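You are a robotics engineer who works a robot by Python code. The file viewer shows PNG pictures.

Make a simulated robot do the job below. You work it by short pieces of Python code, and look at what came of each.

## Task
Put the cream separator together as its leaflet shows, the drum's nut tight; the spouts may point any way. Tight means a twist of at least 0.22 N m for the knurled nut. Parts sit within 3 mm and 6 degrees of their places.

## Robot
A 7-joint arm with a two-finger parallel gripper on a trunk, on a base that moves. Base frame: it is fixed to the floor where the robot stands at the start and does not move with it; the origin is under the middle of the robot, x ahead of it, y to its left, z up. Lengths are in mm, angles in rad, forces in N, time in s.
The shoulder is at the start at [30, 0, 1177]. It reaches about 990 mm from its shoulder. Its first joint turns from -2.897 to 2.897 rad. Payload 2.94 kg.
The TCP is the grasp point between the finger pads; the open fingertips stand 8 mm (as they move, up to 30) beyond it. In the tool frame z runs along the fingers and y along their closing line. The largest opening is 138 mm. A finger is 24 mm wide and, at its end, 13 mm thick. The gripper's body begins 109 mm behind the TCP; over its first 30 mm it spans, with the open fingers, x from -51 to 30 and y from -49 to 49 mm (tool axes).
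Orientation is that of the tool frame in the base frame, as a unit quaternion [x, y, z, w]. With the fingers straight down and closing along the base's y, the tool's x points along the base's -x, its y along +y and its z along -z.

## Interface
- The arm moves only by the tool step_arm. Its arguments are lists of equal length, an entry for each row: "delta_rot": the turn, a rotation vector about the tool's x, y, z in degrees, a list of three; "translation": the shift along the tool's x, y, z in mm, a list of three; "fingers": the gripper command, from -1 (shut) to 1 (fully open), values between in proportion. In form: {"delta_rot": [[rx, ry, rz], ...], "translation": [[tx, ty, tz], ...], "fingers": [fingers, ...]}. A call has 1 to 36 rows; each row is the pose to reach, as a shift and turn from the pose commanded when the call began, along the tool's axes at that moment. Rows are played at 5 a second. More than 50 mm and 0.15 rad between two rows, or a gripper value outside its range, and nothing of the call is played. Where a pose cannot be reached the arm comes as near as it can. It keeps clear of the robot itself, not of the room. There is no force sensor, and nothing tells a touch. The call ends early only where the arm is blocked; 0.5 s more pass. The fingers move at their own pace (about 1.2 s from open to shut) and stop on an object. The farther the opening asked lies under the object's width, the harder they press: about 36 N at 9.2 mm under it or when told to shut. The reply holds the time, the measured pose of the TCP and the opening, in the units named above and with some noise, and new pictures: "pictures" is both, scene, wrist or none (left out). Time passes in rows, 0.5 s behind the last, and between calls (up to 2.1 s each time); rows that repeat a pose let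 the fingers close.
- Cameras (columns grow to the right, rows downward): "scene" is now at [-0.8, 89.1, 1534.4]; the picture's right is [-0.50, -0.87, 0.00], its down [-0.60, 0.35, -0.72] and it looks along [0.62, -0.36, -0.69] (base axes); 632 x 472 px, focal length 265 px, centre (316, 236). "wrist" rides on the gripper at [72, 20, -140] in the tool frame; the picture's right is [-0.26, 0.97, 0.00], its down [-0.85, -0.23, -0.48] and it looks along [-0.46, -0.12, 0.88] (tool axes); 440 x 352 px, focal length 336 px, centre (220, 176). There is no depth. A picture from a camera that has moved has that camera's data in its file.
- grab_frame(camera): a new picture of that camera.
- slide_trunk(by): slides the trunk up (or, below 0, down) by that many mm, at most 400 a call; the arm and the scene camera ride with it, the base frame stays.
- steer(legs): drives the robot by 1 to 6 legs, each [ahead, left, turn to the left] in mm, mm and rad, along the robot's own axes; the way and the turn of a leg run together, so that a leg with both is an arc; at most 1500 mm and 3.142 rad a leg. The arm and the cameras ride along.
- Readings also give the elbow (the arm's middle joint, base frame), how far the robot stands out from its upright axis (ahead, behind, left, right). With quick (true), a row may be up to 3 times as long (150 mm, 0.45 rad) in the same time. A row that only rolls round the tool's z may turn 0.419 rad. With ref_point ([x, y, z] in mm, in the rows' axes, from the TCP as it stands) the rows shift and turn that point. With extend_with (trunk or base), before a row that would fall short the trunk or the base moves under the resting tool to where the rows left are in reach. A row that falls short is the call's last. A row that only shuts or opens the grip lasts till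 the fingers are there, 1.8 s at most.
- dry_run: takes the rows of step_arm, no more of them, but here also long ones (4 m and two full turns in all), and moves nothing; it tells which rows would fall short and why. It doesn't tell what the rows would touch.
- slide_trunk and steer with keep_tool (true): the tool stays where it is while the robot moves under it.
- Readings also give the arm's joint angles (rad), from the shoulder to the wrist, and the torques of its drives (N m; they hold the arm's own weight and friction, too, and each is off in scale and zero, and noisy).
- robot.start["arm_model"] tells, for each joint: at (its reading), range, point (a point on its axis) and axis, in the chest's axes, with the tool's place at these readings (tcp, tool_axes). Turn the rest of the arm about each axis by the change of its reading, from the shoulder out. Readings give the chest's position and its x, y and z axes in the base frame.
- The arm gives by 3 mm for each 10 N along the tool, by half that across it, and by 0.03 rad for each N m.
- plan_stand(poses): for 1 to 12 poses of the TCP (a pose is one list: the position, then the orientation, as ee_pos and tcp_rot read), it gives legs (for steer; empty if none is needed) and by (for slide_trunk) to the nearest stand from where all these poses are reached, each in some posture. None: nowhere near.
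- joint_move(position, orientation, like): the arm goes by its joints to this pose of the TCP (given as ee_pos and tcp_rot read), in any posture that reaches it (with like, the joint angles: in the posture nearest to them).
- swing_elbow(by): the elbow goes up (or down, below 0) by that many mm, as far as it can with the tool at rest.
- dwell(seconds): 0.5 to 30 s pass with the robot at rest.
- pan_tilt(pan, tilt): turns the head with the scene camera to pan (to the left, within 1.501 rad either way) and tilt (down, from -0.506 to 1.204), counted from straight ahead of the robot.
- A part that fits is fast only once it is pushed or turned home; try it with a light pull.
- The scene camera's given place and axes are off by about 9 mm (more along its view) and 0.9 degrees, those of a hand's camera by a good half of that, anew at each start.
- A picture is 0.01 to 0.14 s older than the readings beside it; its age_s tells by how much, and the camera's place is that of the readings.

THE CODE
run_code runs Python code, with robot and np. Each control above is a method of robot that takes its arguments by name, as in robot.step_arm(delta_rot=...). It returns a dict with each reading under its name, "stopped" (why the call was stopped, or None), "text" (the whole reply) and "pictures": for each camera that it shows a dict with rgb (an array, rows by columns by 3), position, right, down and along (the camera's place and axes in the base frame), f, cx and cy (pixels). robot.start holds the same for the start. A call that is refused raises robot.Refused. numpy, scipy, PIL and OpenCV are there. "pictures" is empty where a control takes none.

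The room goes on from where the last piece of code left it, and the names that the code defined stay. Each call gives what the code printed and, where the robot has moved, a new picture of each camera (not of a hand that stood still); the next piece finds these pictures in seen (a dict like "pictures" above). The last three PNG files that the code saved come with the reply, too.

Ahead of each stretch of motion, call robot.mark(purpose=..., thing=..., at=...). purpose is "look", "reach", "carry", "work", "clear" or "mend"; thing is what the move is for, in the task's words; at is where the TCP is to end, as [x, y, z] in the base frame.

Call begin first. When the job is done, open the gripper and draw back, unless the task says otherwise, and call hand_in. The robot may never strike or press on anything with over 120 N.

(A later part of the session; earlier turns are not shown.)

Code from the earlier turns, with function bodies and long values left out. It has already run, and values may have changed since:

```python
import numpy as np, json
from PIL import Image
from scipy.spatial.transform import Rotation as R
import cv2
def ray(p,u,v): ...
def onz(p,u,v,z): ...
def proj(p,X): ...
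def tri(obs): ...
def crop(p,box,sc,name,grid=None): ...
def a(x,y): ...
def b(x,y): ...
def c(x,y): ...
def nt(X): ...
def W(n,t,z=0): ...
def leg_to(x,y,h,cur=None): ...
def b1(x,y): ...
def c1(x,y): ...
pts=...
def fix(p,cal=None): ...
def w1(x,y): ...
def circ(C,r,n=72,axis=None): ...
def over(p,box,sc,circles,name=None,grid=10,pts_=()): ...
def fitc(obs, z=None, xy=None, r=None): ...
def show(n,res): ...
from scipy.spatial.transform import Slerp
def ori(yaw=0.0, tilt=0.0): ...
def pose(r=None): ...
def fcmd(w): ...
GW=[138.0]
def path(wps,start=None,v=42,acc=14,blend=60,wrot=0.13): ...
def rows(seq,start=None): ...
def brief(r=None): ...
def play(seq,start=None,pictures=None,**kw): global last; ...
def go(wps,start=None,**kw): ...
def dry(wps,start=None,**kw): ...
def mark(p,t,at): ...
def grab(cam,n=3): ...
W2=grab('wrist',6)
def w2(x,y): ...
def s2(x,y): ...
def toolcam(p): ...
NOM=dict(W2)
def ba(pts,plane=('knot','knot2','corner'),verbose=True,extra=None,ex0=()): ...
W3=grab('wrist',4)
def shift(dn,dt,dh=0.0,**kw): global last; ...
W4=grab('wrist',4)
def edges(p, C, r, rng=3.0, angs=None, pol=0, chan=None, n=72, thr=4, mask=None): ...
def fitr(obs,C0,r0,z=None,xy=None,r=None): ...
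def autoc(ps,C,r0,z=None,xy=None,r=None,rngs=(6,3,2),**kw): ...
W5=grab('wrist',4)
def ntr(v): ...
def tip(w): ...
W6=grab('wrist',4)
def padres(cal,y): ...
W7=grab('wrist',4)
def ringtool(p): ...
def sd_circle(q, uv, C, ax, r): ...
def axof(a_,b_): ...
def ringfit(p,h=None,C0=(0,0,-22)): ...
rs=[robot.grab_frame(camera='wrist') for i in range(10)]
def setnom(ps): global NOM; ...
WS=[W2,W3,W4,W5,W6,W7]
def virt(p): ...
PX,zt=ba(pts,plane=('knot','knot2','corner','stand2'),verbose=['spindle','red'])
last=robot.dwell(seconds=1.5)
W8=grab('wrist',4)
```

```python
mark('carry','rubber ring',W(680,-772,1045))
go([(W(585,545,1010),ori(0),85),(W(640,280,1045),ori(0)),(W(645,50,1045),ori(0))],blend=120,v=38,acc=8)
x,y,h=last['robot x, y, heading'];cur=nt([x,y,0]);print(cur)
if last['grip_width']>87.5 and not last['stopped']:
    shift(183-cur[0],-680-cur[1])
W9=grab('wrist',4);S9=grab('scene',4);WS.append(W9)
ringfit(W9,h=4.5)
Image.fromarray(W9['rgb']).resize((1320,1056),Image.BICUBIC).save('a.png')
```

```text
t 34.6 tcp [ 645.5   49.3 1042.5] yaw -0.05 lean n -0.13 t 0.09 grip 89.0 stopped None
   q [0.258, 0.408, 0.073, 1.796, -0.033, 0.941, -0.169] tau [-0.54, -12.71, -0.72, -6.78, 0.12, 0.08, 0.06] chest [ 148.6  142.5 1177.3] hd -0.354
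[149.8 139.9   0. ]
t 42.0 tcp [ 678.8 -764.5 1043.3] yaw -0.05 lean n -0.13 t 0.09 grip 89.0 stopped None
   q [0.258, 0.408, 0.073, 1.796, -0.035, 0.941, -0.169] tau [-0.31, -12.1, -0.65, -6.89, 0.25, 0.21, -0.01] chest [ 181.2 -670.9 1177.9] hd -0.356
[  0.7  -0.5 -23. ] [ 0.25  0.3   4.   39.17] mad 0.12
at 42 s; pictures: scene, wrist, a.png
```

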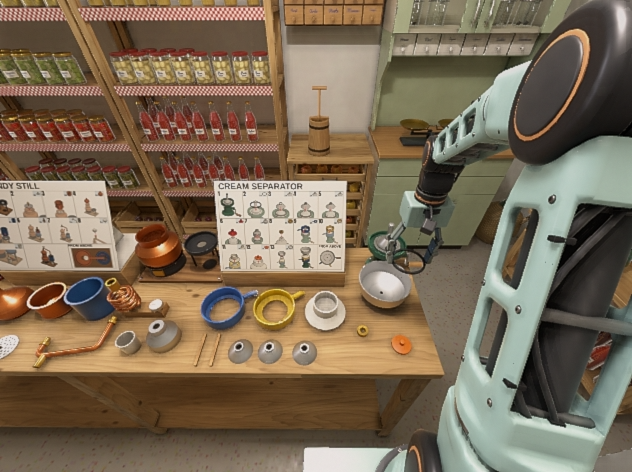

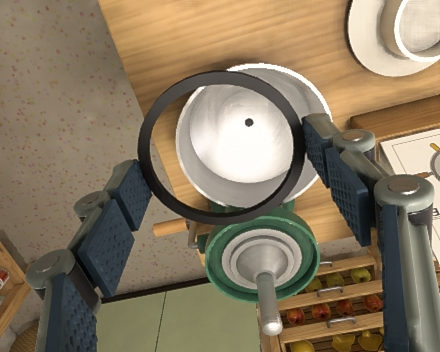

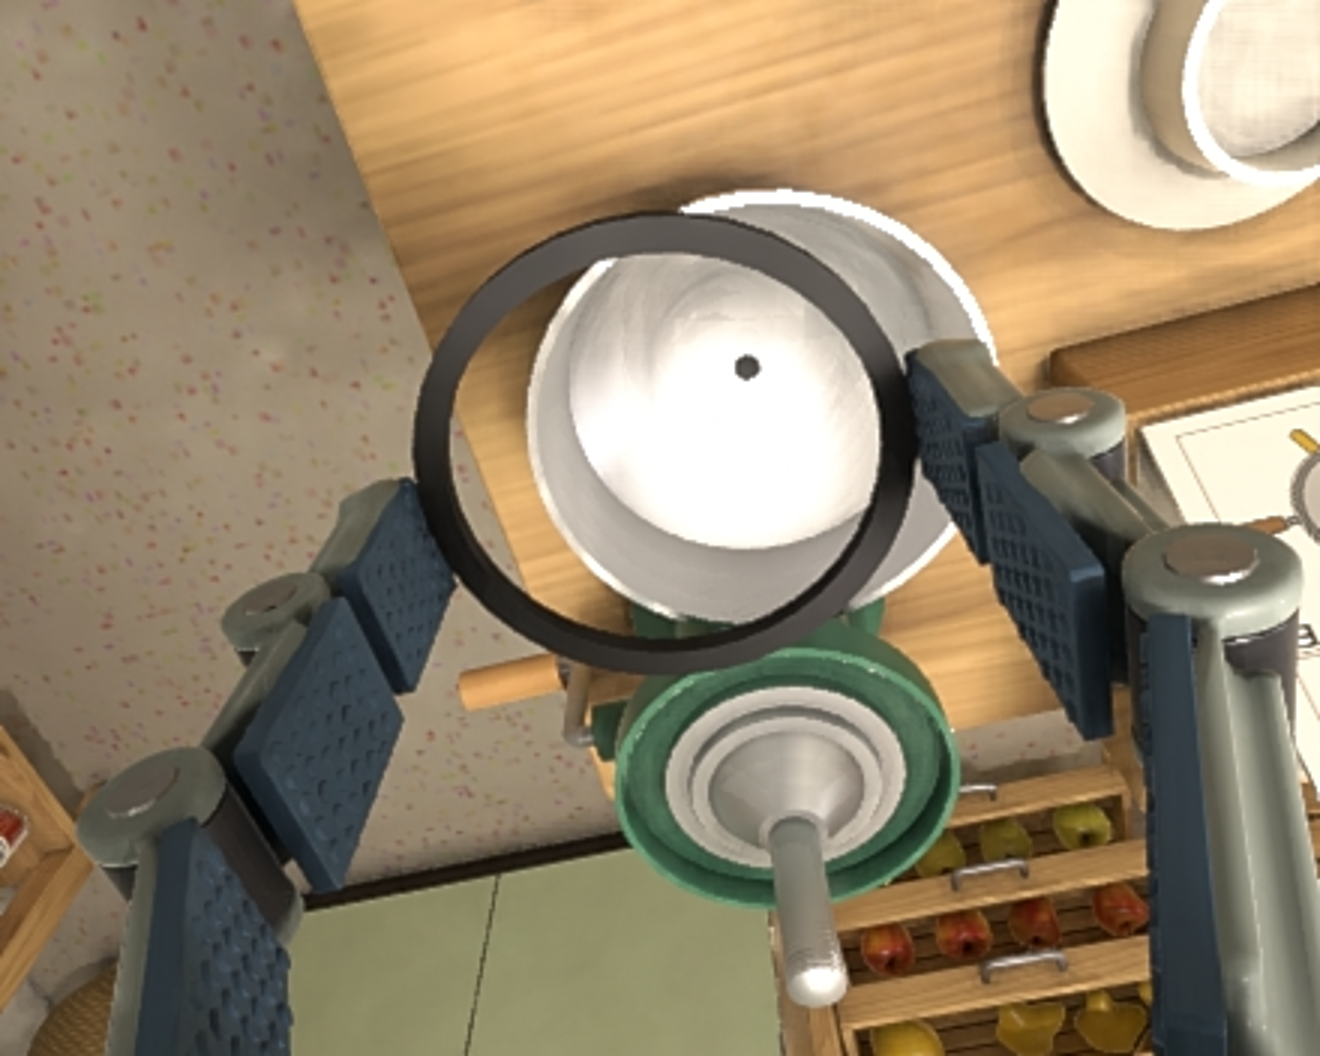

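```python
pts['bowlhole'].append((W9,*b(747,367)));pts['leaf br'].append((W9,*b(1141,427)));pts['crank'].append((W9,*b(461,692)))
PX,zt=ba(pts,plane=('knot','knot2','corner','stand2'),verbose=['spindle','bowlhole','leaf br','crank'])
d=show('ledge',autoc([W2,W9],W(880,-772,892),46,pol=-1,rngs=(6,3,2),angs=[(25,335)]))
AX=d[0].copy()
mark('carry','rubber ring',[*AX[:2],1025])
go([(np.r_[AX[:2],0]+W(-60,0,1043),ori(0),85),(np.r_[AX[:2],1025],ori(0))],v=35,acc=8)
W10=grab('wrist',4);WS.append(W10)
Image.fromarray(W10['rgb']).resize((1320,1056),Image.BICUBIC).save('a.png')
```

```text
cal [  0.53  -0.4   -0.2   -9.08  -9.97   2.65  -0.36  -0.1   -0.    -0.43  -1.74  -0.16 758.77  11.42  69.23   4.61 -28.86 -35.17] 
sd [0.2  0.1  0.05 2.   3.49 1.59 0.08 0.08 0.07 0.33 0.52 1.41 1.8  0.26 0.49 0.5  1.06 1.07] cost 25.79742976375302
spindle [ 884.  -771.9  970.4] [[-0.8, -0.4], [0.1, -0.3], [-0.1, -0.1], [-0.1, -0.2]]
leaf br [ 786.5 -614.9  844.7] [[-0.2, -0.1], [-0.5, 0.1], [-0.8, -0.1], [0.3, 0.1]]
bowlhole [ 753.5 -747.8  771.9] [[-0.0, 0.2], [0.1, 0.3], [-0.2, -0.2], [0.2, 0.4]]
crank [ 877.7 -923.   780.6] [[0.1, 0.1], [0.1, 0.3], [-0.1, -0.0], [0.3, 0.1]]
ledge [ 883.1 -771.4  882.8] D 94.2 rms 0.12
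t 44.4 tcp [ 883.4 -768.9 1025.9] yaw -0.05 lean n -0.27 t 0.19 grip 89.0 stopped None
   q [0.169, 1.054, 0.063, 0.695, -0.054, 1.398, -0.127] tau [0.12, -20.23, -0.64, -7.8, 0.28, 0.08, 0.0] chest [ 181.2 -670.4 1177.9] hd -0.356
at 44 s; pictures: scene, wrist, a.png
```

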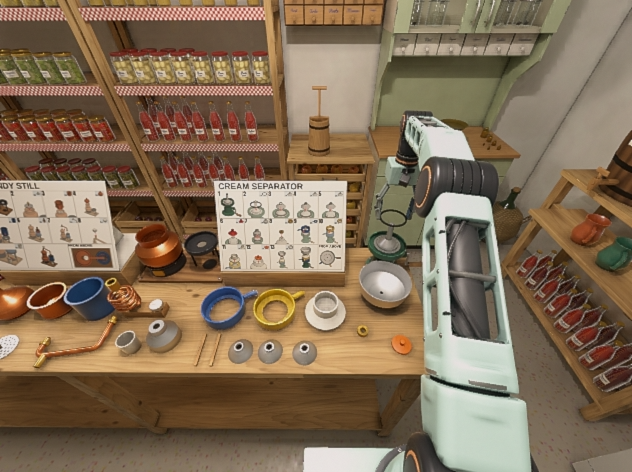

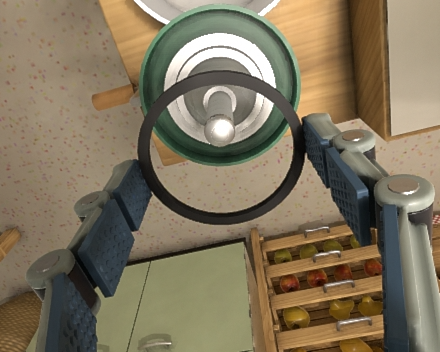

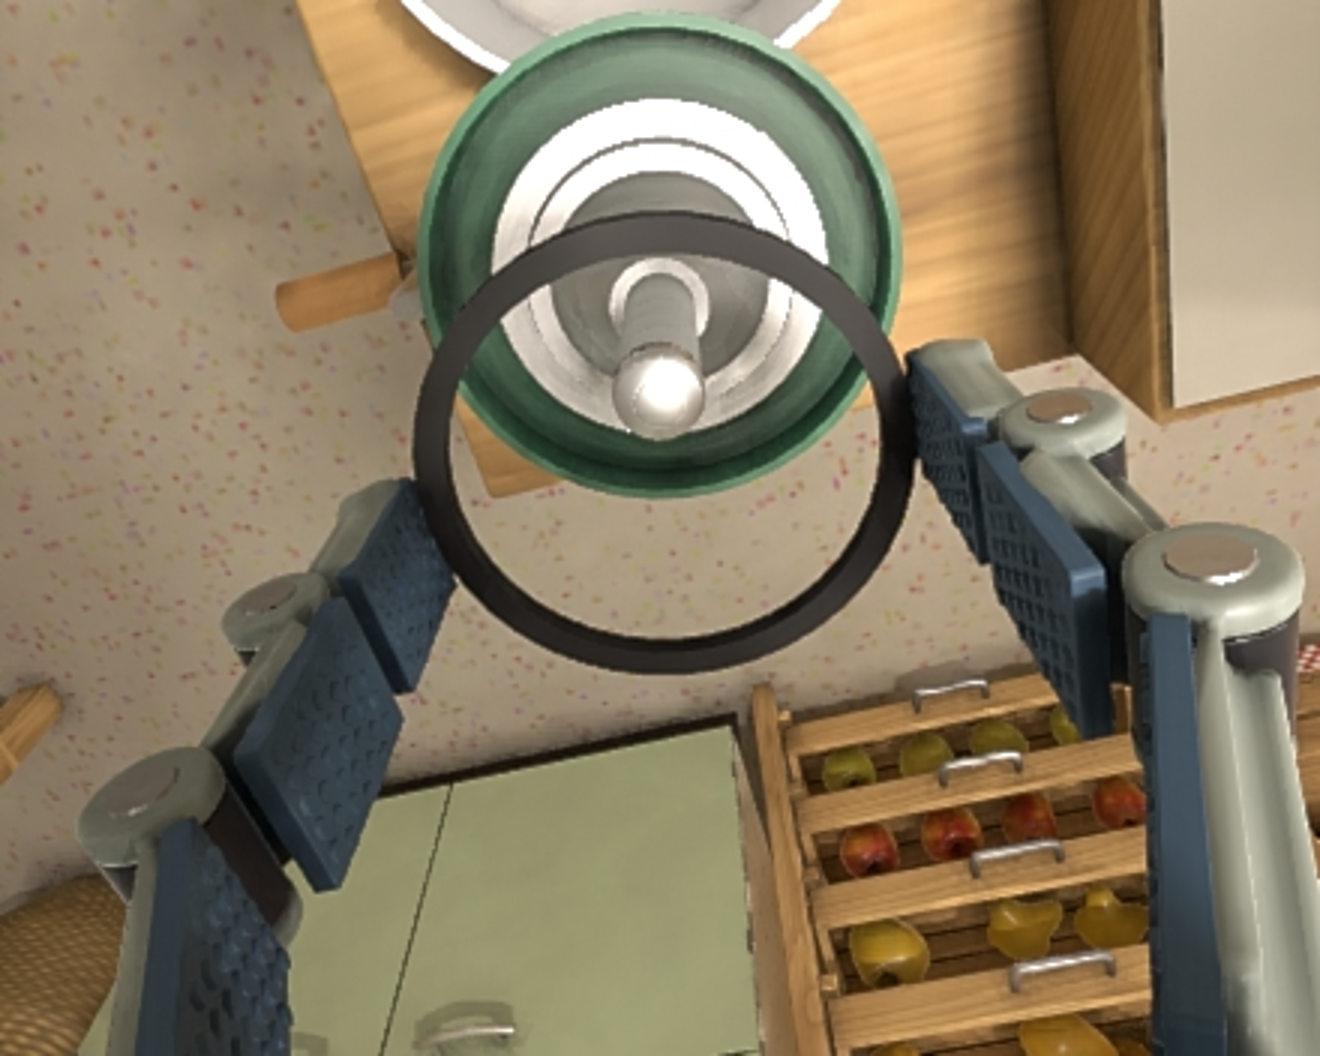

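```python
def ringmask(p):
    g_=p['rgb'].astype(float);m=(g_.max(2)<95)&((g_.max(2)-g_.min(2))<14)
    m=cv2.morphologyEx(m.astype(np.uint8),cv2.MORPH_OPEN,np.ones((4,4)))
    return cv2.dilate(m,np.ones((9,9)))>0
def autom(ps,C,r0,z=None,xy=None,r=None,rngs=(6,3,2),angs=None,masks=None,**kw):
    C=np.array(C,float);rr=r0
    for g_ in rngs:
        obs=[(p,edges(p,C,rr,g_,angs=angs[i] if angs else None,mask=masks[i] if masks else None,**kw)) for i,p in enumerate(ps)]
        C,rr,e=fitr(obs,C,rr,z,xy,r)
    return C,rr,e,obs
m10=ringmask(W10);m9=ringmask(W9)
d=show('ledge',autom([W2,W9,W10],AX+[0,0,4],46.5,pol=-1,rngs=(6,3,2),angs=[[(25,335)],[(25,335)],[(35,325)]],masks=[None,None,m10]))
for p,m_ in((W2,None),(W9,None),(W10,m10)): show('   each',autom([p],d[0],d[1],z=d[0][2],pol=-1,rngs=(3,2),angs=[[(35,325)]],masks=[m_]))
AX=d[0].copy();xy=AX[:2]
gr=show('green out far',autom([W2,W9,W10],AX+[0,0,3],67.5,rngs=(5,3,2),chan=(1,-1,0),pol=1,angs=[[(25,80),(280,335)],[(25,80),(280,335)],[(-50,50)]],masks=[None,m9,m10]))
def w10(x,y): return b(x,y)
show('step',fitc([(W2,[w2(*q) for q in [(298,590),(575,358),(857,595),(400,410),(760,415)]]),(W10,[b(*q) for q in [(662,141),(533,243),(792,245),(570,183),(750,178),(535,330),(790,325)]])],xy=xy))
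show('cone bot',fitc([(W2,[w2(*q) for q in [(343,590),(575,404),(808,595),(690,760),(460,758)]]),(W10,[b(*q) for q in [(662,171),(552,285),(769,290),(600,190),(730,195)]])],xy=xy))
show('cone top',fitc([(W2,[w2(*q) for q in [(467,700),(570,620),(673,705)]]),(W10,[b(*q) for q in [(610,303),(660,257),(709,305)]])],xy=xy))
X,e=tri([(fix(W2),*w2(550,1050)),(fix(W9),*b(818,978)),(fix(W10),*b(659,392))]);print('ball',nt(X),e)
over(W10,(130,0,310,175),7,[(AX,d[1]),(gr[0],gr[1])],'a.png');
```

```text
ledge [ 878.5 -770.   888.7] D 92.6 rms 0.71
   each [ 879.4 -770.2  888.7] D 92.7 rms 0.09
   each [ 877.5 -770.8  888.7] D 92.1 rms 0.08
   each [ 878.4 -769.5  888.7] D 92.6 rms 0.11
green out far [ 878.1 -770.2  892.1] D 133.4 rms 0.48
step [ 878.5 -770.   895.5] D 73.0 rms 0.92
cone bot [ 878.5 -770.   894.5] D 59.6 rms 0.47
cone top [ 878.5 -770.   916.3] D 25.4 rms 0.37
ball [ 878.7 -770.   975.2] [array([ 0.1, -1.1]), array([0.3, 0.8]), array([-0.5,  0.6])]
at 44 s; pictures: a.png
```

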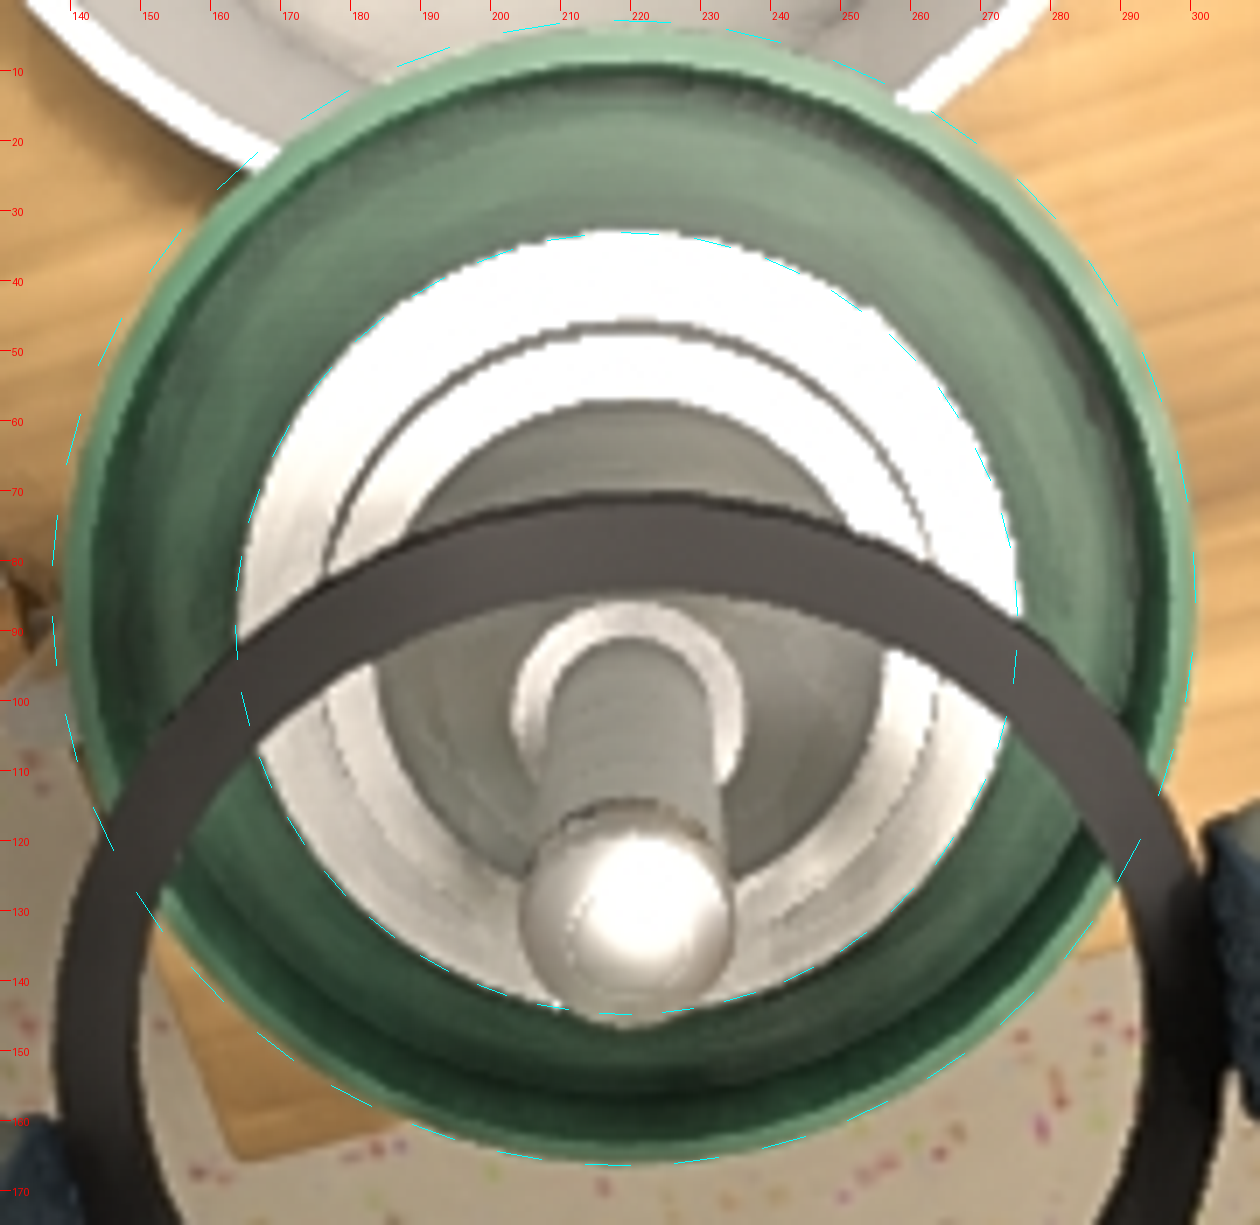

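```python
setnom(WS)
def own(p):
    q=dict(p);P,Rr=p['pose'];q['position']=P+Rr.apply(NOM['position'])
    for k in('right','down','along'):q[k]=Rr.apply(NOM[k])
    return q
def totool(v): return ori(0).inv().apply(v)
xr=ringfit(W10,h=4.5,C0=(0,0,-23));off=totool(xr[:3])
d=show('ledge own',autom([own(W10)],AX,46.3,z=AX[2],pol=-1,rngs=(3,2),angs=[[(35,325)]],masks=[m10]))
tgt=np.r_[(d[0]-ori(0).apply(off))[:2],930];print(nt(tgt))
mark('carry','rubber ring',[*tgt[:2],916])
go([(np.r_[tgt[:2],990],ori(0),85),(tgt,ori(0))],v=28,acc=7)
W11=grab('wrist',4);WS.append(W11)
Image.fromarray(W11['rgb']).resize((1320,1056),Image.BICUBIC).save('a.png')
```

```text
{'position': array([  73.5652,   19.2777, -140.3306]), 'right': array([-0.2626,  0.9649,  0.    ]), 'down': array([-0.8487, -0.2309, -0.4758]), 'along': array([-0.4591, -0.1249,  0.8796])}
[  0.4  -0.7 -23.1] [ 0.29  0.3   4.   39.2 ] mad 0.1
ledge own [ 878.6 -769.   888.7] D 92.4 rms 0.1
[ 878.2 -768.3  930. ]
t 46.1 tcp [ 878.5 -770.4  930.1] yaw -0.05 lean n 0.09 t 0.13 grip 89.0 stopped None
   q [0.175, 1.112, 0.058, 0.86, -0.054, 1.168, -0.126] tau [-0.15, -20.29, -0.29, -7.26, 0.22, 0.06, -0.05] chest [ 181.1 -670.4 1177.9] hd -0.356
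at 46 s; pictures: scene, wrist, a.png
```

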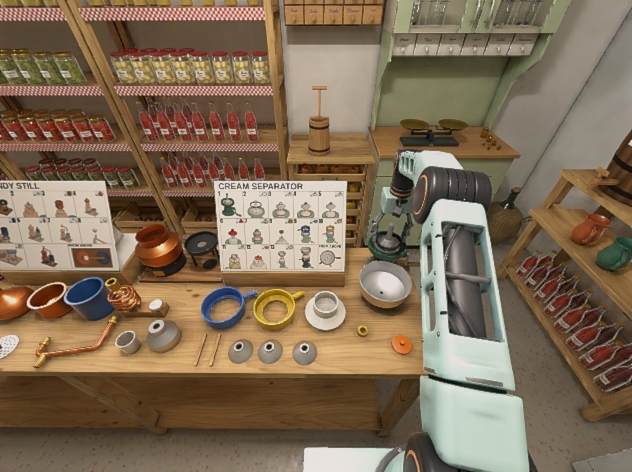

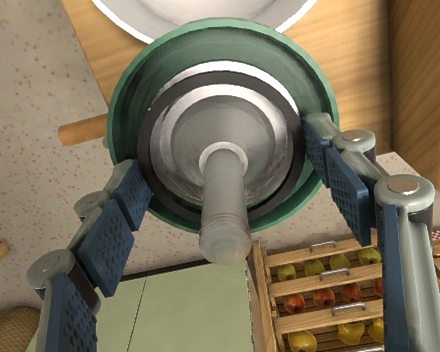

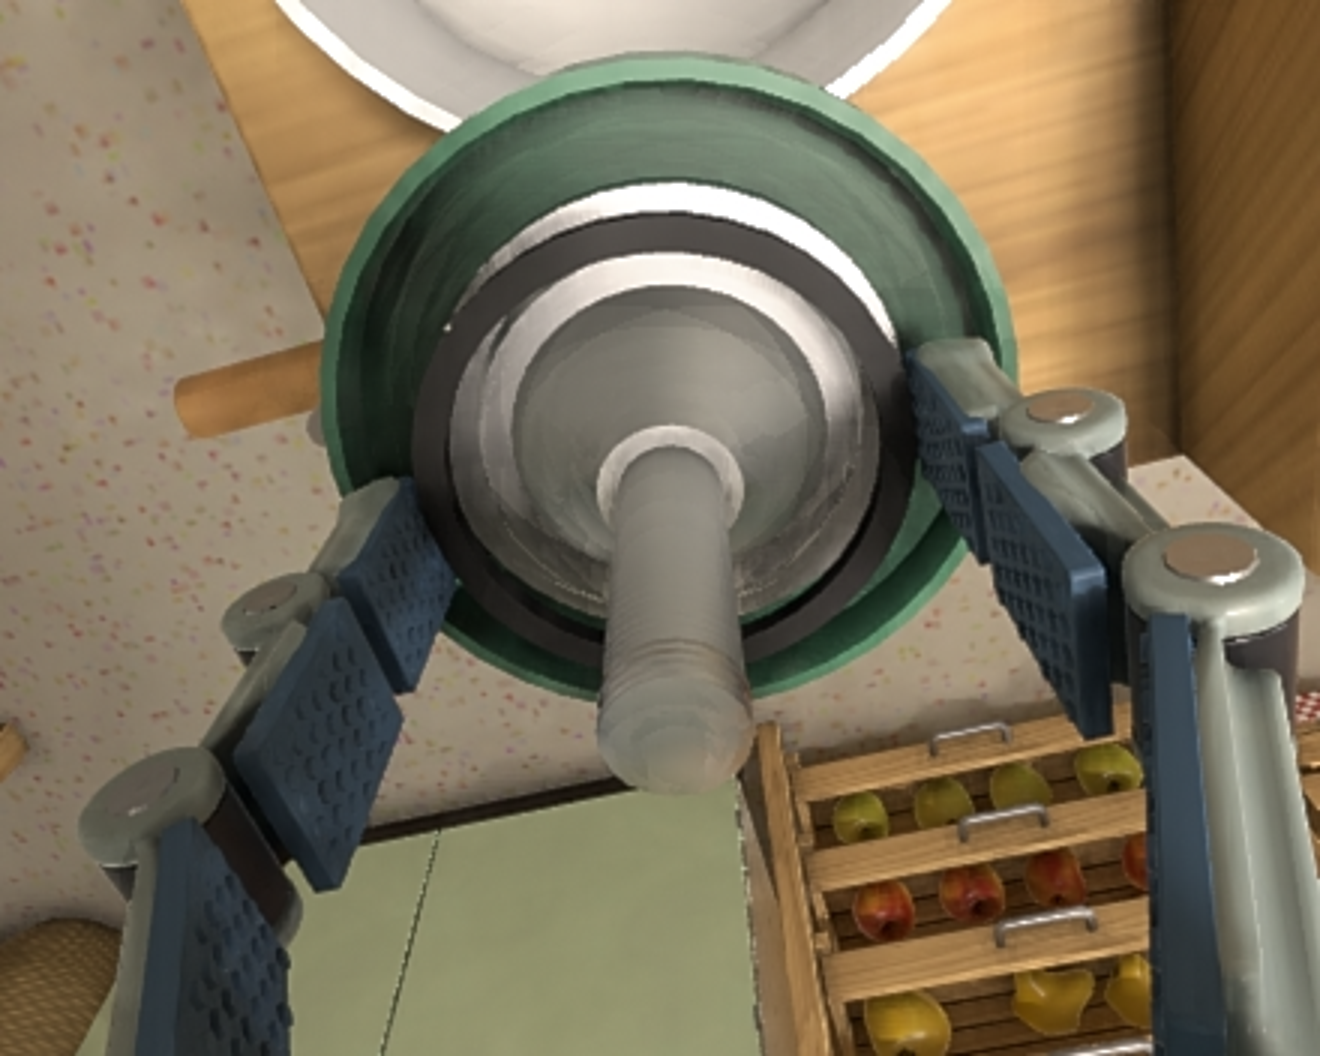

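```python
o11=own(W11);m11=ringmask(W11)
cb=show('cone bot',autom([own(W10),o11],np.r_[AX[:2],894.5],29.8,pol=1,rngs=(4,2,2),angs=[[(130,230),(40,70),(290,320)],[(50,310)]],masks=[m10,None]))
cb1=show(' cone bot 11',autom([o11],cb[0],cb[1],z=cb[0][2],pol=1,rngs=(3,2),angs=[[(50,310)]]))
ct=show('cone top',autom([own(W10),o11],np.r_[AX[:2],916],12.7,pol=-1,rngs=(4,2,2),angs=[[(80,280)],[(70,290)]]))
ct1=show(' cone top 11',autom([o11],ct[0],ct[1],z=ct[0][2],pol=-1,rngs=(3,2),angs=[[(70,290)]]))
gi=show('green inner',autom([own(W10),o11],np.r_[AX[:2],892],62,pol=1,rngs=(4,2,2),angs=[[(90,260)],[(105,245)]]))
le=show('ledge',autom([o11],AX,46.3,r=46.3,xy=cb1[0][:2],pol=-1,rngs=(4,2,2),angs=[[(135,200)]]))
P,Rr=W11['pose'];print('ring top',nt(P+Rr.apply(off)))
show('spindle bot',autom([o11],ct1[0],9,z=ct1[0][2],pol=1,rngs=(3,2),angs=[[(85,260)]]))
```

```text
cone bot [ 879.  -770.1  893.3] D 60.3 rms 0.35
 cone bot 11 [ 879.  -770.2  893.3] D 60.3 rms 0.1
cone top [ 877.9 -769.8  917.3] D 24.9 rms 0.45
 cone top 11 [ 877.9 -769.9  917.3] D 24.9 rms 0.06
green inner [ 878.1 -769.6  894. ] D 124.9 rms 0.82
ledge [ 879.  -770.2  886.7] D 92.6 rms 0.11
ring top [ 878.9 -771.   907. ]
spindle bot [ 878.  -769.9  917.3] D 17.8 rms 0.06
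at 46 s; pictures: none, as the robot has not moved
```

```python
P,Rr=pose();tgt=P+W(-0.3,0.9,0);tgt[2]=915.3
mark('carry','rubber ring',tgt)
sq=path([(tgt,Rr,85)],v=7,acc=4)
play(sq)
W12=grab('wrist',3)
Image.fromarray(W12['rgb']).resize((1320,1056),Image.BICUBIC).save('a.png')
```

```text
t 46.9 tcp [ 877.7 -769.9  915.3] yaw -0.05 lean n 0.21 t 0.15 grip 89.0 stopped None
   q [0.175, 1.126, 0.058, 0.873, -0.054, 1.14, -0.126] tau [0.41, -18.47, -0.4, -7.14, 0.27, 0.22, -0.08] chest [ 180.7 -669.4 1177.3] hd -0.356
at 47 s; pictures: scene, wrist, a.png
```

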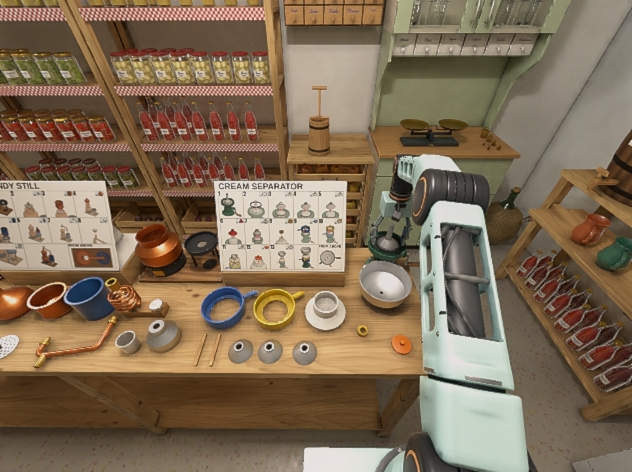

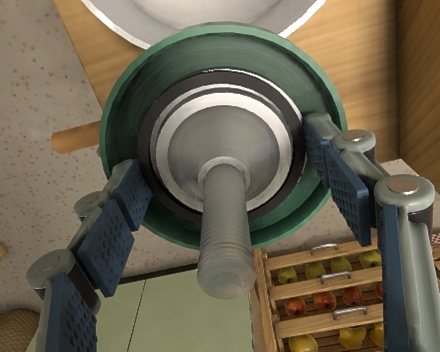

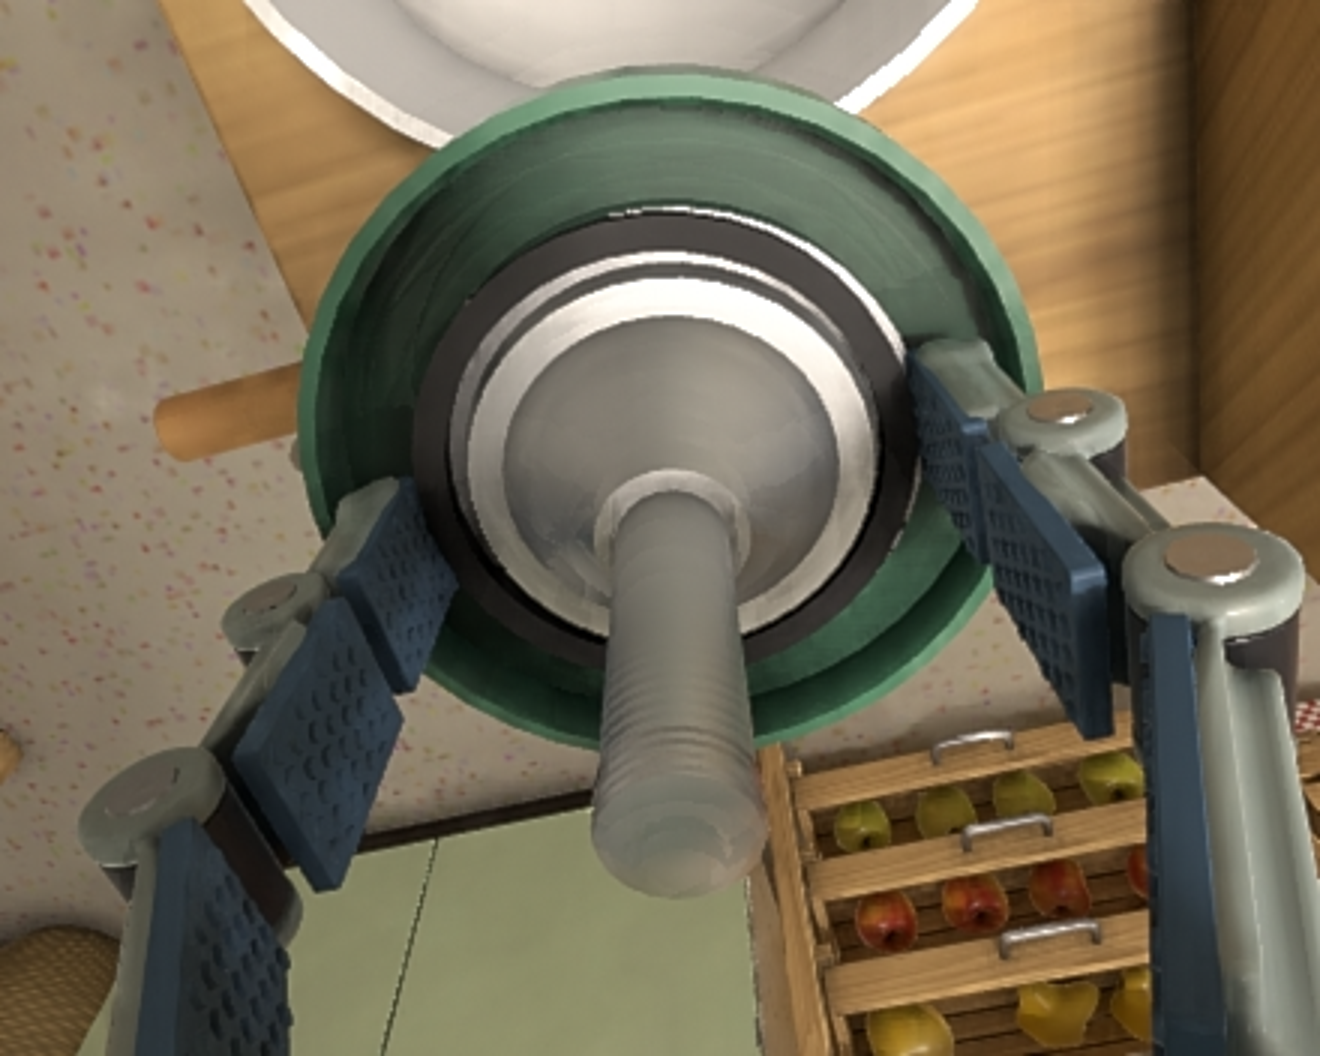

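```python
o12=own(W12);WS.append(W12)
cb=show('cone bot',autom([own(W10),o11,o12],np.r_[AX[:2],893.3],30.1,pol=1,rngs=(3,2,2),angs=[[(130,230),(40,70),(290,320)],[(50,310)],[(50,310)]],masks=[m10,None,None]))
cb1=show(' cone bot 12',autom([o12],cb[0],cb[1],z=cb[0][2],pol=1,rngs=(3,2),angs=[[(50,310)]]))
show(' step 12',autom([o12],cb1[0],36.3,z=cb[0][2],pol=-1,rngs=(3,2),angs=[[(50,310)]]))
P,Rr=W12['pose'];print('ring top',nt(P+Rr.apply(off)))
show(' ring inner',autom([o12],P+Rr.apply(off),39.2,z=(P+Rr.apply(off))[2],pol=-1,rngs=(2,1.5),angs=[[(110,270)]]))
over(W12,(125,55,320,235),6,[],'a.png');
```

```text
cone bot [ 878.8 -769.8  893.8] D 59.8 rms 0.4
 cone bot 12 [ 878.8 -769.7  893.8] D 59.7 rms 0.11
 step 12 [ 878.8 -769.7  893.8] D 72.1 rms 0.13
ring top [ 878.2 -770.6  892.2]
 ring inner [ 876.9 -770.3  892.2] D 76.4 rms 0.25
at 47 s; pictures: a.png
```

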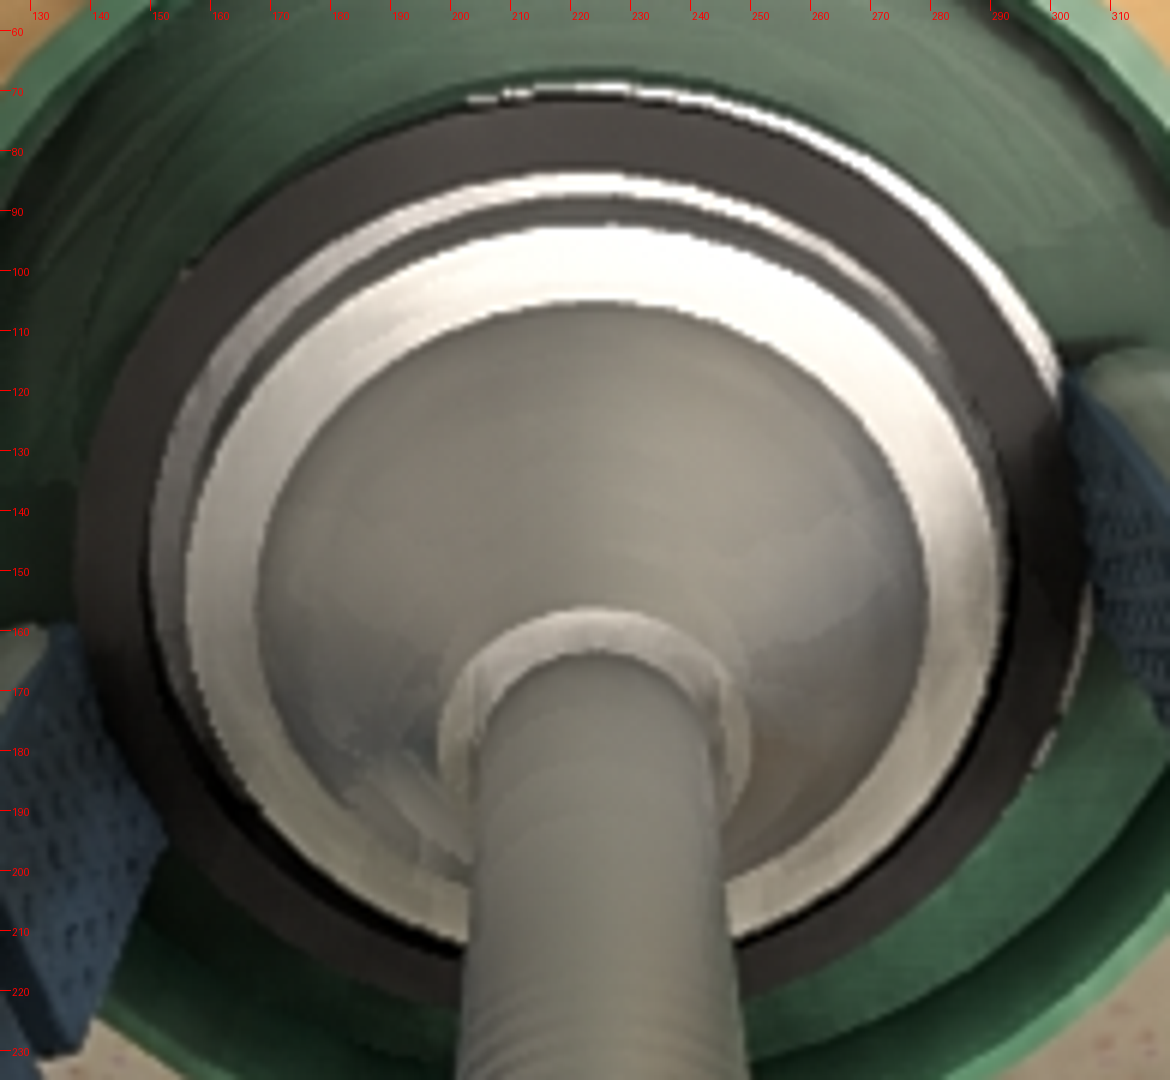

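```python
for k in('d1','d2'):
    t_=show(k+' top out',autoc([W3],PX[k],13,z=PX[k][2],pol=-1,rngs=(3,2)))
    show('  hole',autoc([W3],PX[k],9.8,z=PX[k][2],pol=1,rngs=(2,2),angs=[(60,300)]))
    show('  base',autoc([W3],np.r_[PX[k][:2],zt+1],36.7,z=zt+1,rngs=(3,2),chan=(1,0,-1),pol=1))
print(nt(PX['d3']))
crop(W3,(0,85,155,185),8,'a.png',10)
P,Rr=pose();t1=P+W(0.4,0.9,0)
mark('clear','rubber ring',[*t1[:2],1030])
D3=PX['d3']
sq=[(t1,Rr,85),(t1,Rr,94),(t1,Rr,94)];GW[0]=94
sq+=path([(t1+[0,0,30],Rr,94),(t1+[0,0,118],Rr,80)],start=(t1,Rr),v=35,acc=10)
play(sq)
W13=grab('wrist',3);WS.append(W13)
crop(W13,(120,0,320,180),6,'b.png',10);
```

```text
d1 top out [ 551.5 -298.2  789.2] D 26.8 rms 0.12
  hole [ 551.6 -298.4  789.2] D 18.4 rms 0.09
  base [ 551.5 -298.   759.8] D 73.9 rms 0.12
d2 top out [ 551.6 -386.9  788.6] D 26.1 rms 0.08
  hole [ 551.7 -387.3  788.6] D 18.9 rms 0.1
  base [ 551.7 -386.3  759.8] D 74.3 rms 0.21
[ 548.5 -487.9  788.6]
t 49.8 tcp [ 876.4 -767.  1031.1] yaw -0.05 lean n -0.14 t -0.49 grip 79.6 stopped None
   q [0.164, 1.005, 0.054, 0.771, -0.054, 1.363, -0.122] tau [-0.16, -19.13, -0.27, -8.18, 0.16, 0.18, 0.01] chest [ 180.9 -669.5 1177.3] hd -0.356
at 50 s; pictures: scene, wrist, a.png, b.png
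```

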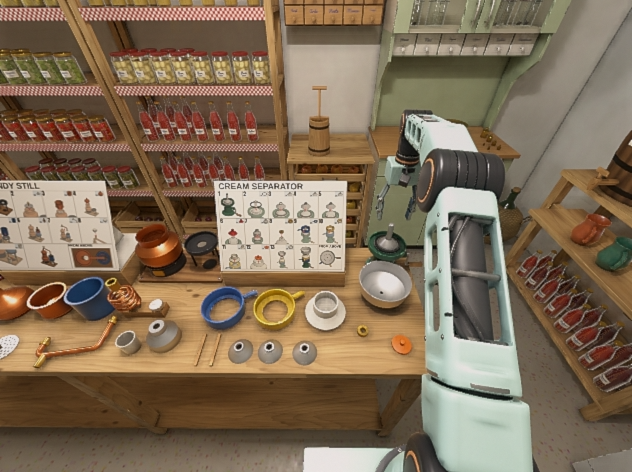

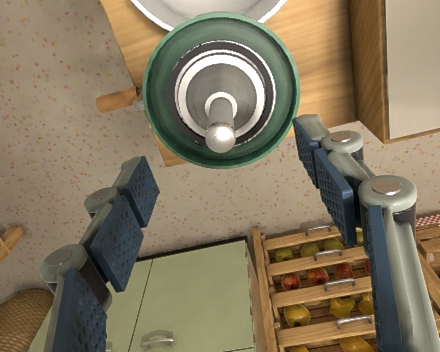

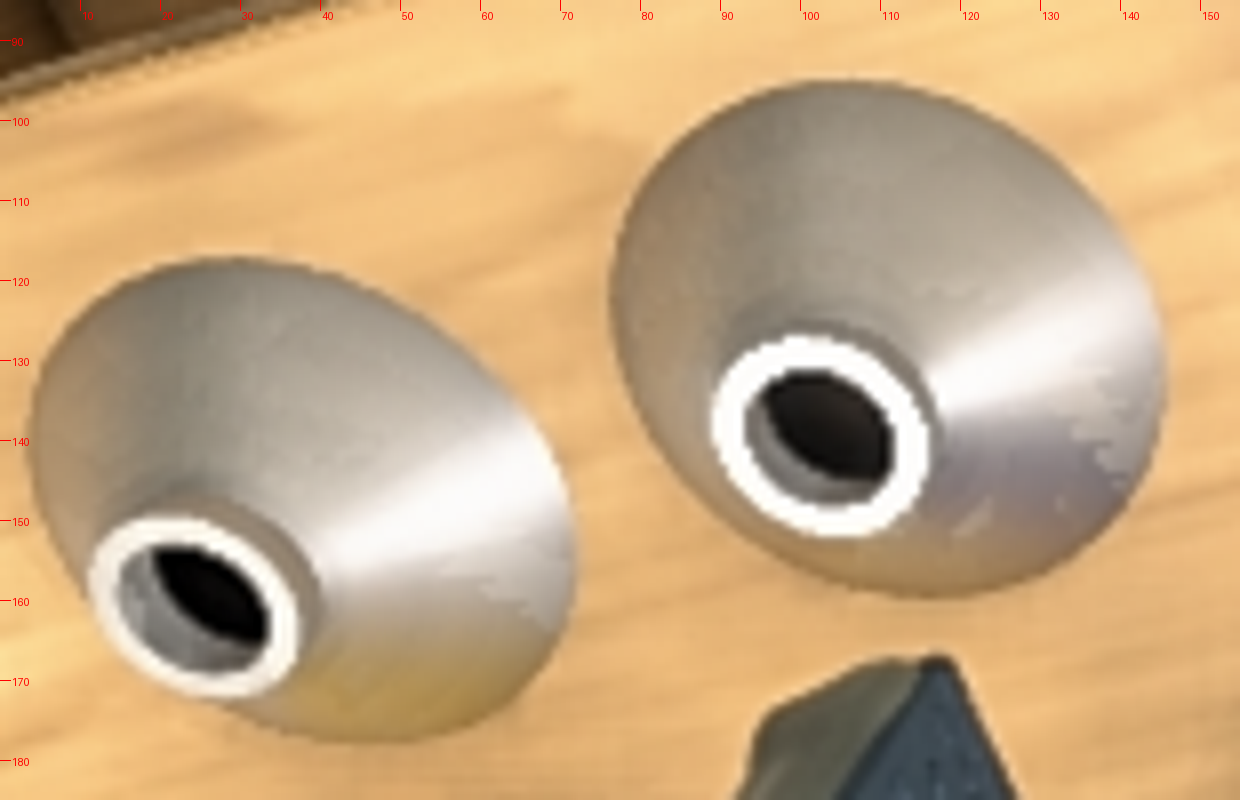

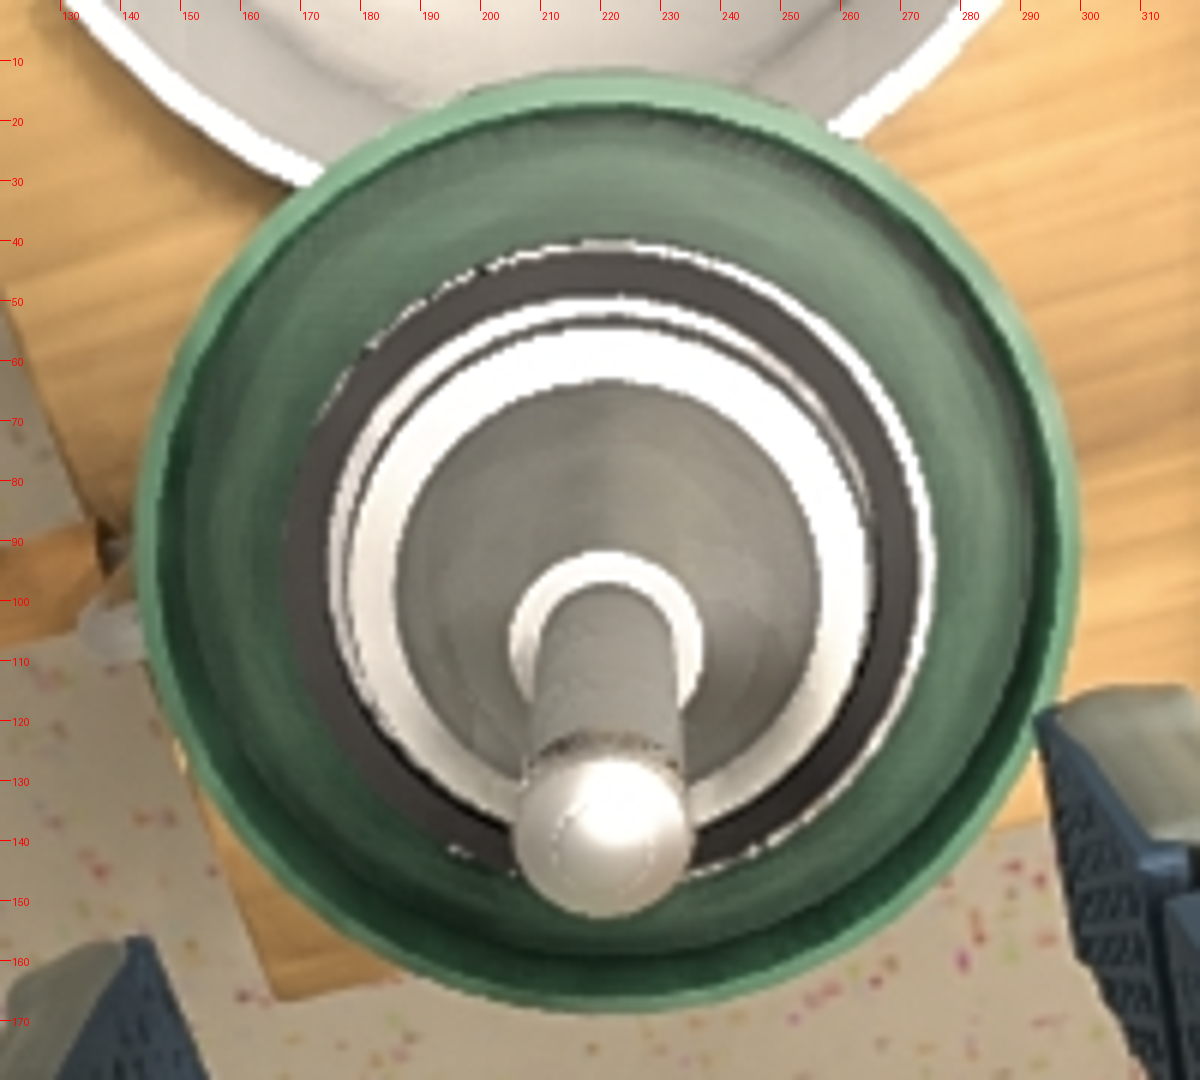

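```python
P,Rr=pose();CMD=[(P+t1+[0,0,118])/2,Slerp([0,1],R.concatenate([Rr,W12['pose'][1]]))(0.5)]
ERR=[]
def play(seq,start=None,pictures=None,**kw):
    global last
    while seq:
        ch,seq=seq[:36],seq[36:]
        last=robot.step_arm(**rows(ch,tuple(CMD)),**({'pictures':pictures} if pictures and not seq else {}),**kw);GW[0]=ch[-1][2];CMD[:]=ch[-1][:2]
        if last['stopped']: print(last['text']);CMD[:]=pose();break
    brief();e=nt(pose()[0]-CMD[0]);ERR.append(e);print('   meas-cmd',e);return last
def mk(wps,start=None,**kw): return path(wps,start or tuple(CMD),**kw)
def go(wps,**kw): return play(mk(wps,**kw))
def dry(wps,**kw):
    sq=mk(wps,**kw);print(len(sq),'rows');print(robot.dry_run(**rows(sq[:36],tuple(CMD)))['text'])
_shift=shift
def shift(dn,dt,dh=0.0,**kw):
    P,Rr=pose();dp=Rr.inv().apply(CMD[0]-P);dr=Rr.inv()*CMD[1]
    _shift(dn,dt,dh,**kw);P,Rr=pose();CMD[:]=[P+Rr.apply(dp),Rr*dr]
def look(name='a.png',n=3,sc=3):
    p=grab('wrist',n);WS.append(p);Image.fromarray(p['rgb']).resize((440*sc,352*sc),Image.BICUBIC).save(name);return p
def at(X,z): return np.r_[np.asarray(X)[:2],z]
mark('reach','first disc',at(D3,815))
go([(W(760,-680,1025),ori(0),65),(at(D3,915)+W(10,-8),ori(0),46),(at(D3,850),ori(0),46)],blend=100,v=45)
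W14=look()
```

```text
t 53.2 tcp [ 549.4 -488.1  849.5] yaw 0.17 lean n 0.17 t -0.32 grip 45.8 stopped None
   q [-0.461, 0.648, 0.042, 2.187, -0.101, 0.309, 0.586] tau [0.69, -12.37, -0.47, -3.78, 0.21, 0.1, -0.02] chest [ 180.8 -669.5 1177.3] hd -0.356
   meas-cmd [ 0.9 -0.2 -0.5]
at 53 s; pictures: scene, wrist, a.png
```

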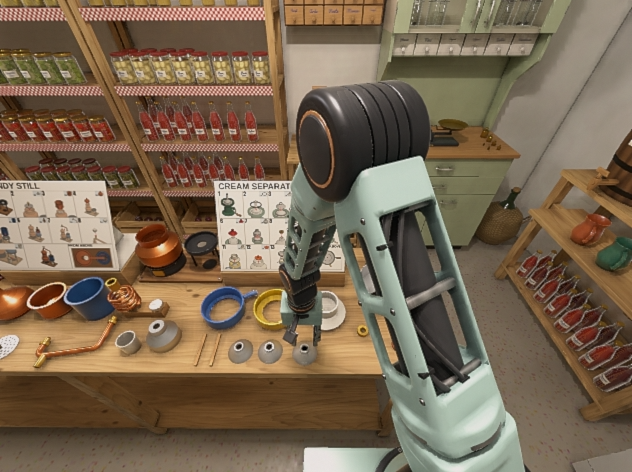

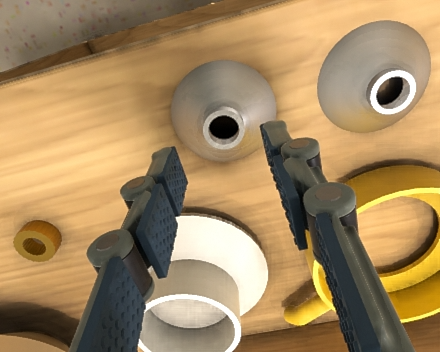

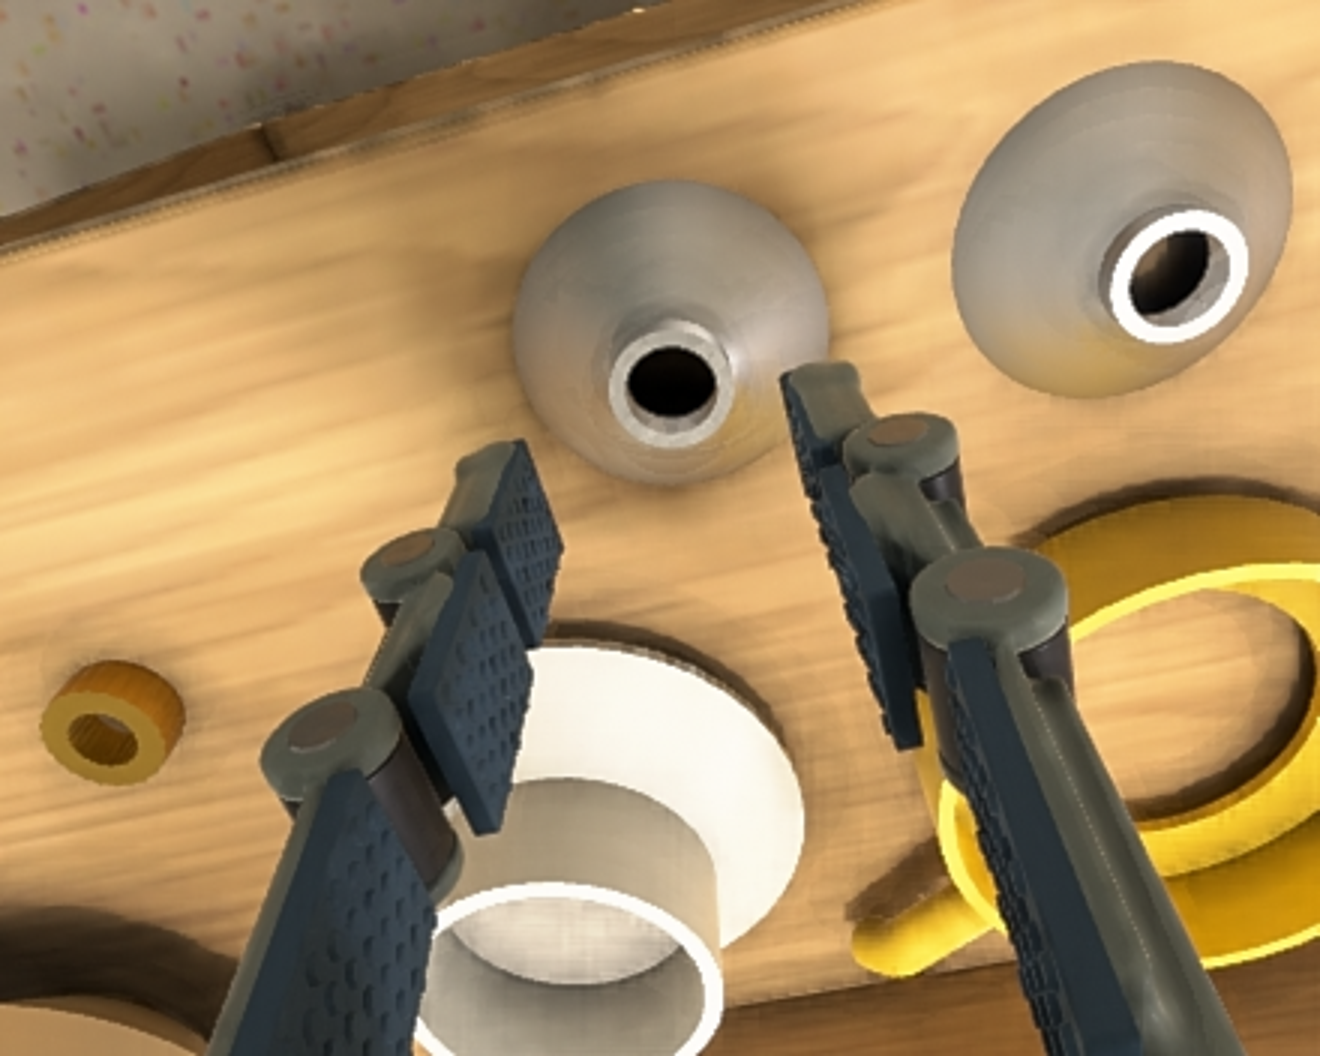

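```python
pts['d2'].append((W14,*b(1180,276)));pts['d3'].append((W14,*b(671,390)));pts['nut'].append((W14,*b(102,738)))
pts['spindle']=[(W2,*w2(550,1050)),(W9,*b(818,978)),(W10,*b(659,392)),(W13,120+603/6,825/6)]
setnom(WS)
PX,zt=ba(pts,plane=('knot','knot2','corner','stand2'),verbose=['spindle','d2','d3','nut'])
o=own(W14)
t2=show('d2 top',autom([W3,W14],PX['d2'],13,pol=-1,rngs=(3,2)))
b2=show('d2 base',autom([W3,W14],at(PX['d2'],zt+1),37,chan=(1,0,-1),pol=1,rngs=(4,2)))
b3=show('d3 base',autom([o],at(PX['d3'],zt+1),37,z=b2[0][2],chan=(1,0,-1),pol=1,rngs=(4,2),angs=[[(110,330)]]))
t3=show('d3 top',fitc([(o,[b(*q) for q in [(610,390),(671,334),(732,390),(671,447),(628,431),(714,431)]])],z=t2[0][2]))
show('d3 hole',fitc([(o,[b(*q) for q in [(626,388),(671,346),(717,388),(671,432)]])],z=t2[0][2]))
show('d2 collar base',fitc([(W14,[b(*q) for q in [(1101,280),(1180,202),(1125,228)]])],xy=t2[0][:2],r=13.1))
over(o,(160,50,420,170),5,[(t3[0],t3[1]),(b3[0],b3[1]),(t3[0]-[0,0,5],13)],'a.png');
```

```text
{'position': array([  73.5755,   19.156 , -140.1589]), 'right': array([-0.2623,  0.965 , -0.0001]), 'down': array([-0.8486, -0.2307, -0.4762]), 'along': array([-0.4595, -0.1249,  0.8794])}
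cal [  0.64  -0.4   -0.14  -9.54  -7.79   2.58  -0.28  -0.08   0.04  -0.11  -1.27  -0.21 758.5   11.4   69.14   4.6  -28.93 -35.23] 
sd [0.2  0.1  0.06 1.92 3.53 1.57 0.06 0.06 0.07 0.29 0.49 1.37 1.75 0.26 0.47 0.5  1.05 1.06] cost 36.787633417624306
d2 [ 550.  -384.4  789.5] [[0.3, 0.1], [-0.3, 0.1], [0.7, 0.4], [-0.1, -1.3], [-0.1, 0.3]]
spindle [ 880.2 -770.1  973.7] [[0.1, -1.0], [-0.1, 0.4], [-0.7, 1.7], [0.7, -0.7]]
d3 [ 547.3 -487.4  789.1] [[0.1, 0.1], [0.1, 0.0], [0.0, 0.0]]
nut [ 609.6 -663.9  776.2] [[-0.3, 0.2], [-0.1, -0.1], [0.0, 0.1]]
d2 top [ 550.3 -384.9  790.4] D 26.2 rms 0.37
d2 base [ 550.5 -384.9  760.6] D 73.9 rms 0.44
d3 base [ 549.  -486.9  760.6] D 74.7 rms 0.13
d3 top [ 549.1 -487.1  790.4] D 25.4 rms 0.13
d3 hole [ 548.6 -486.9  790.4] D 19.1 rms 0.03
d2 collar base [ 550.3 -384.9  784.1] D 26.2 rms 0.64
at 53 s; pictures: a.png
```

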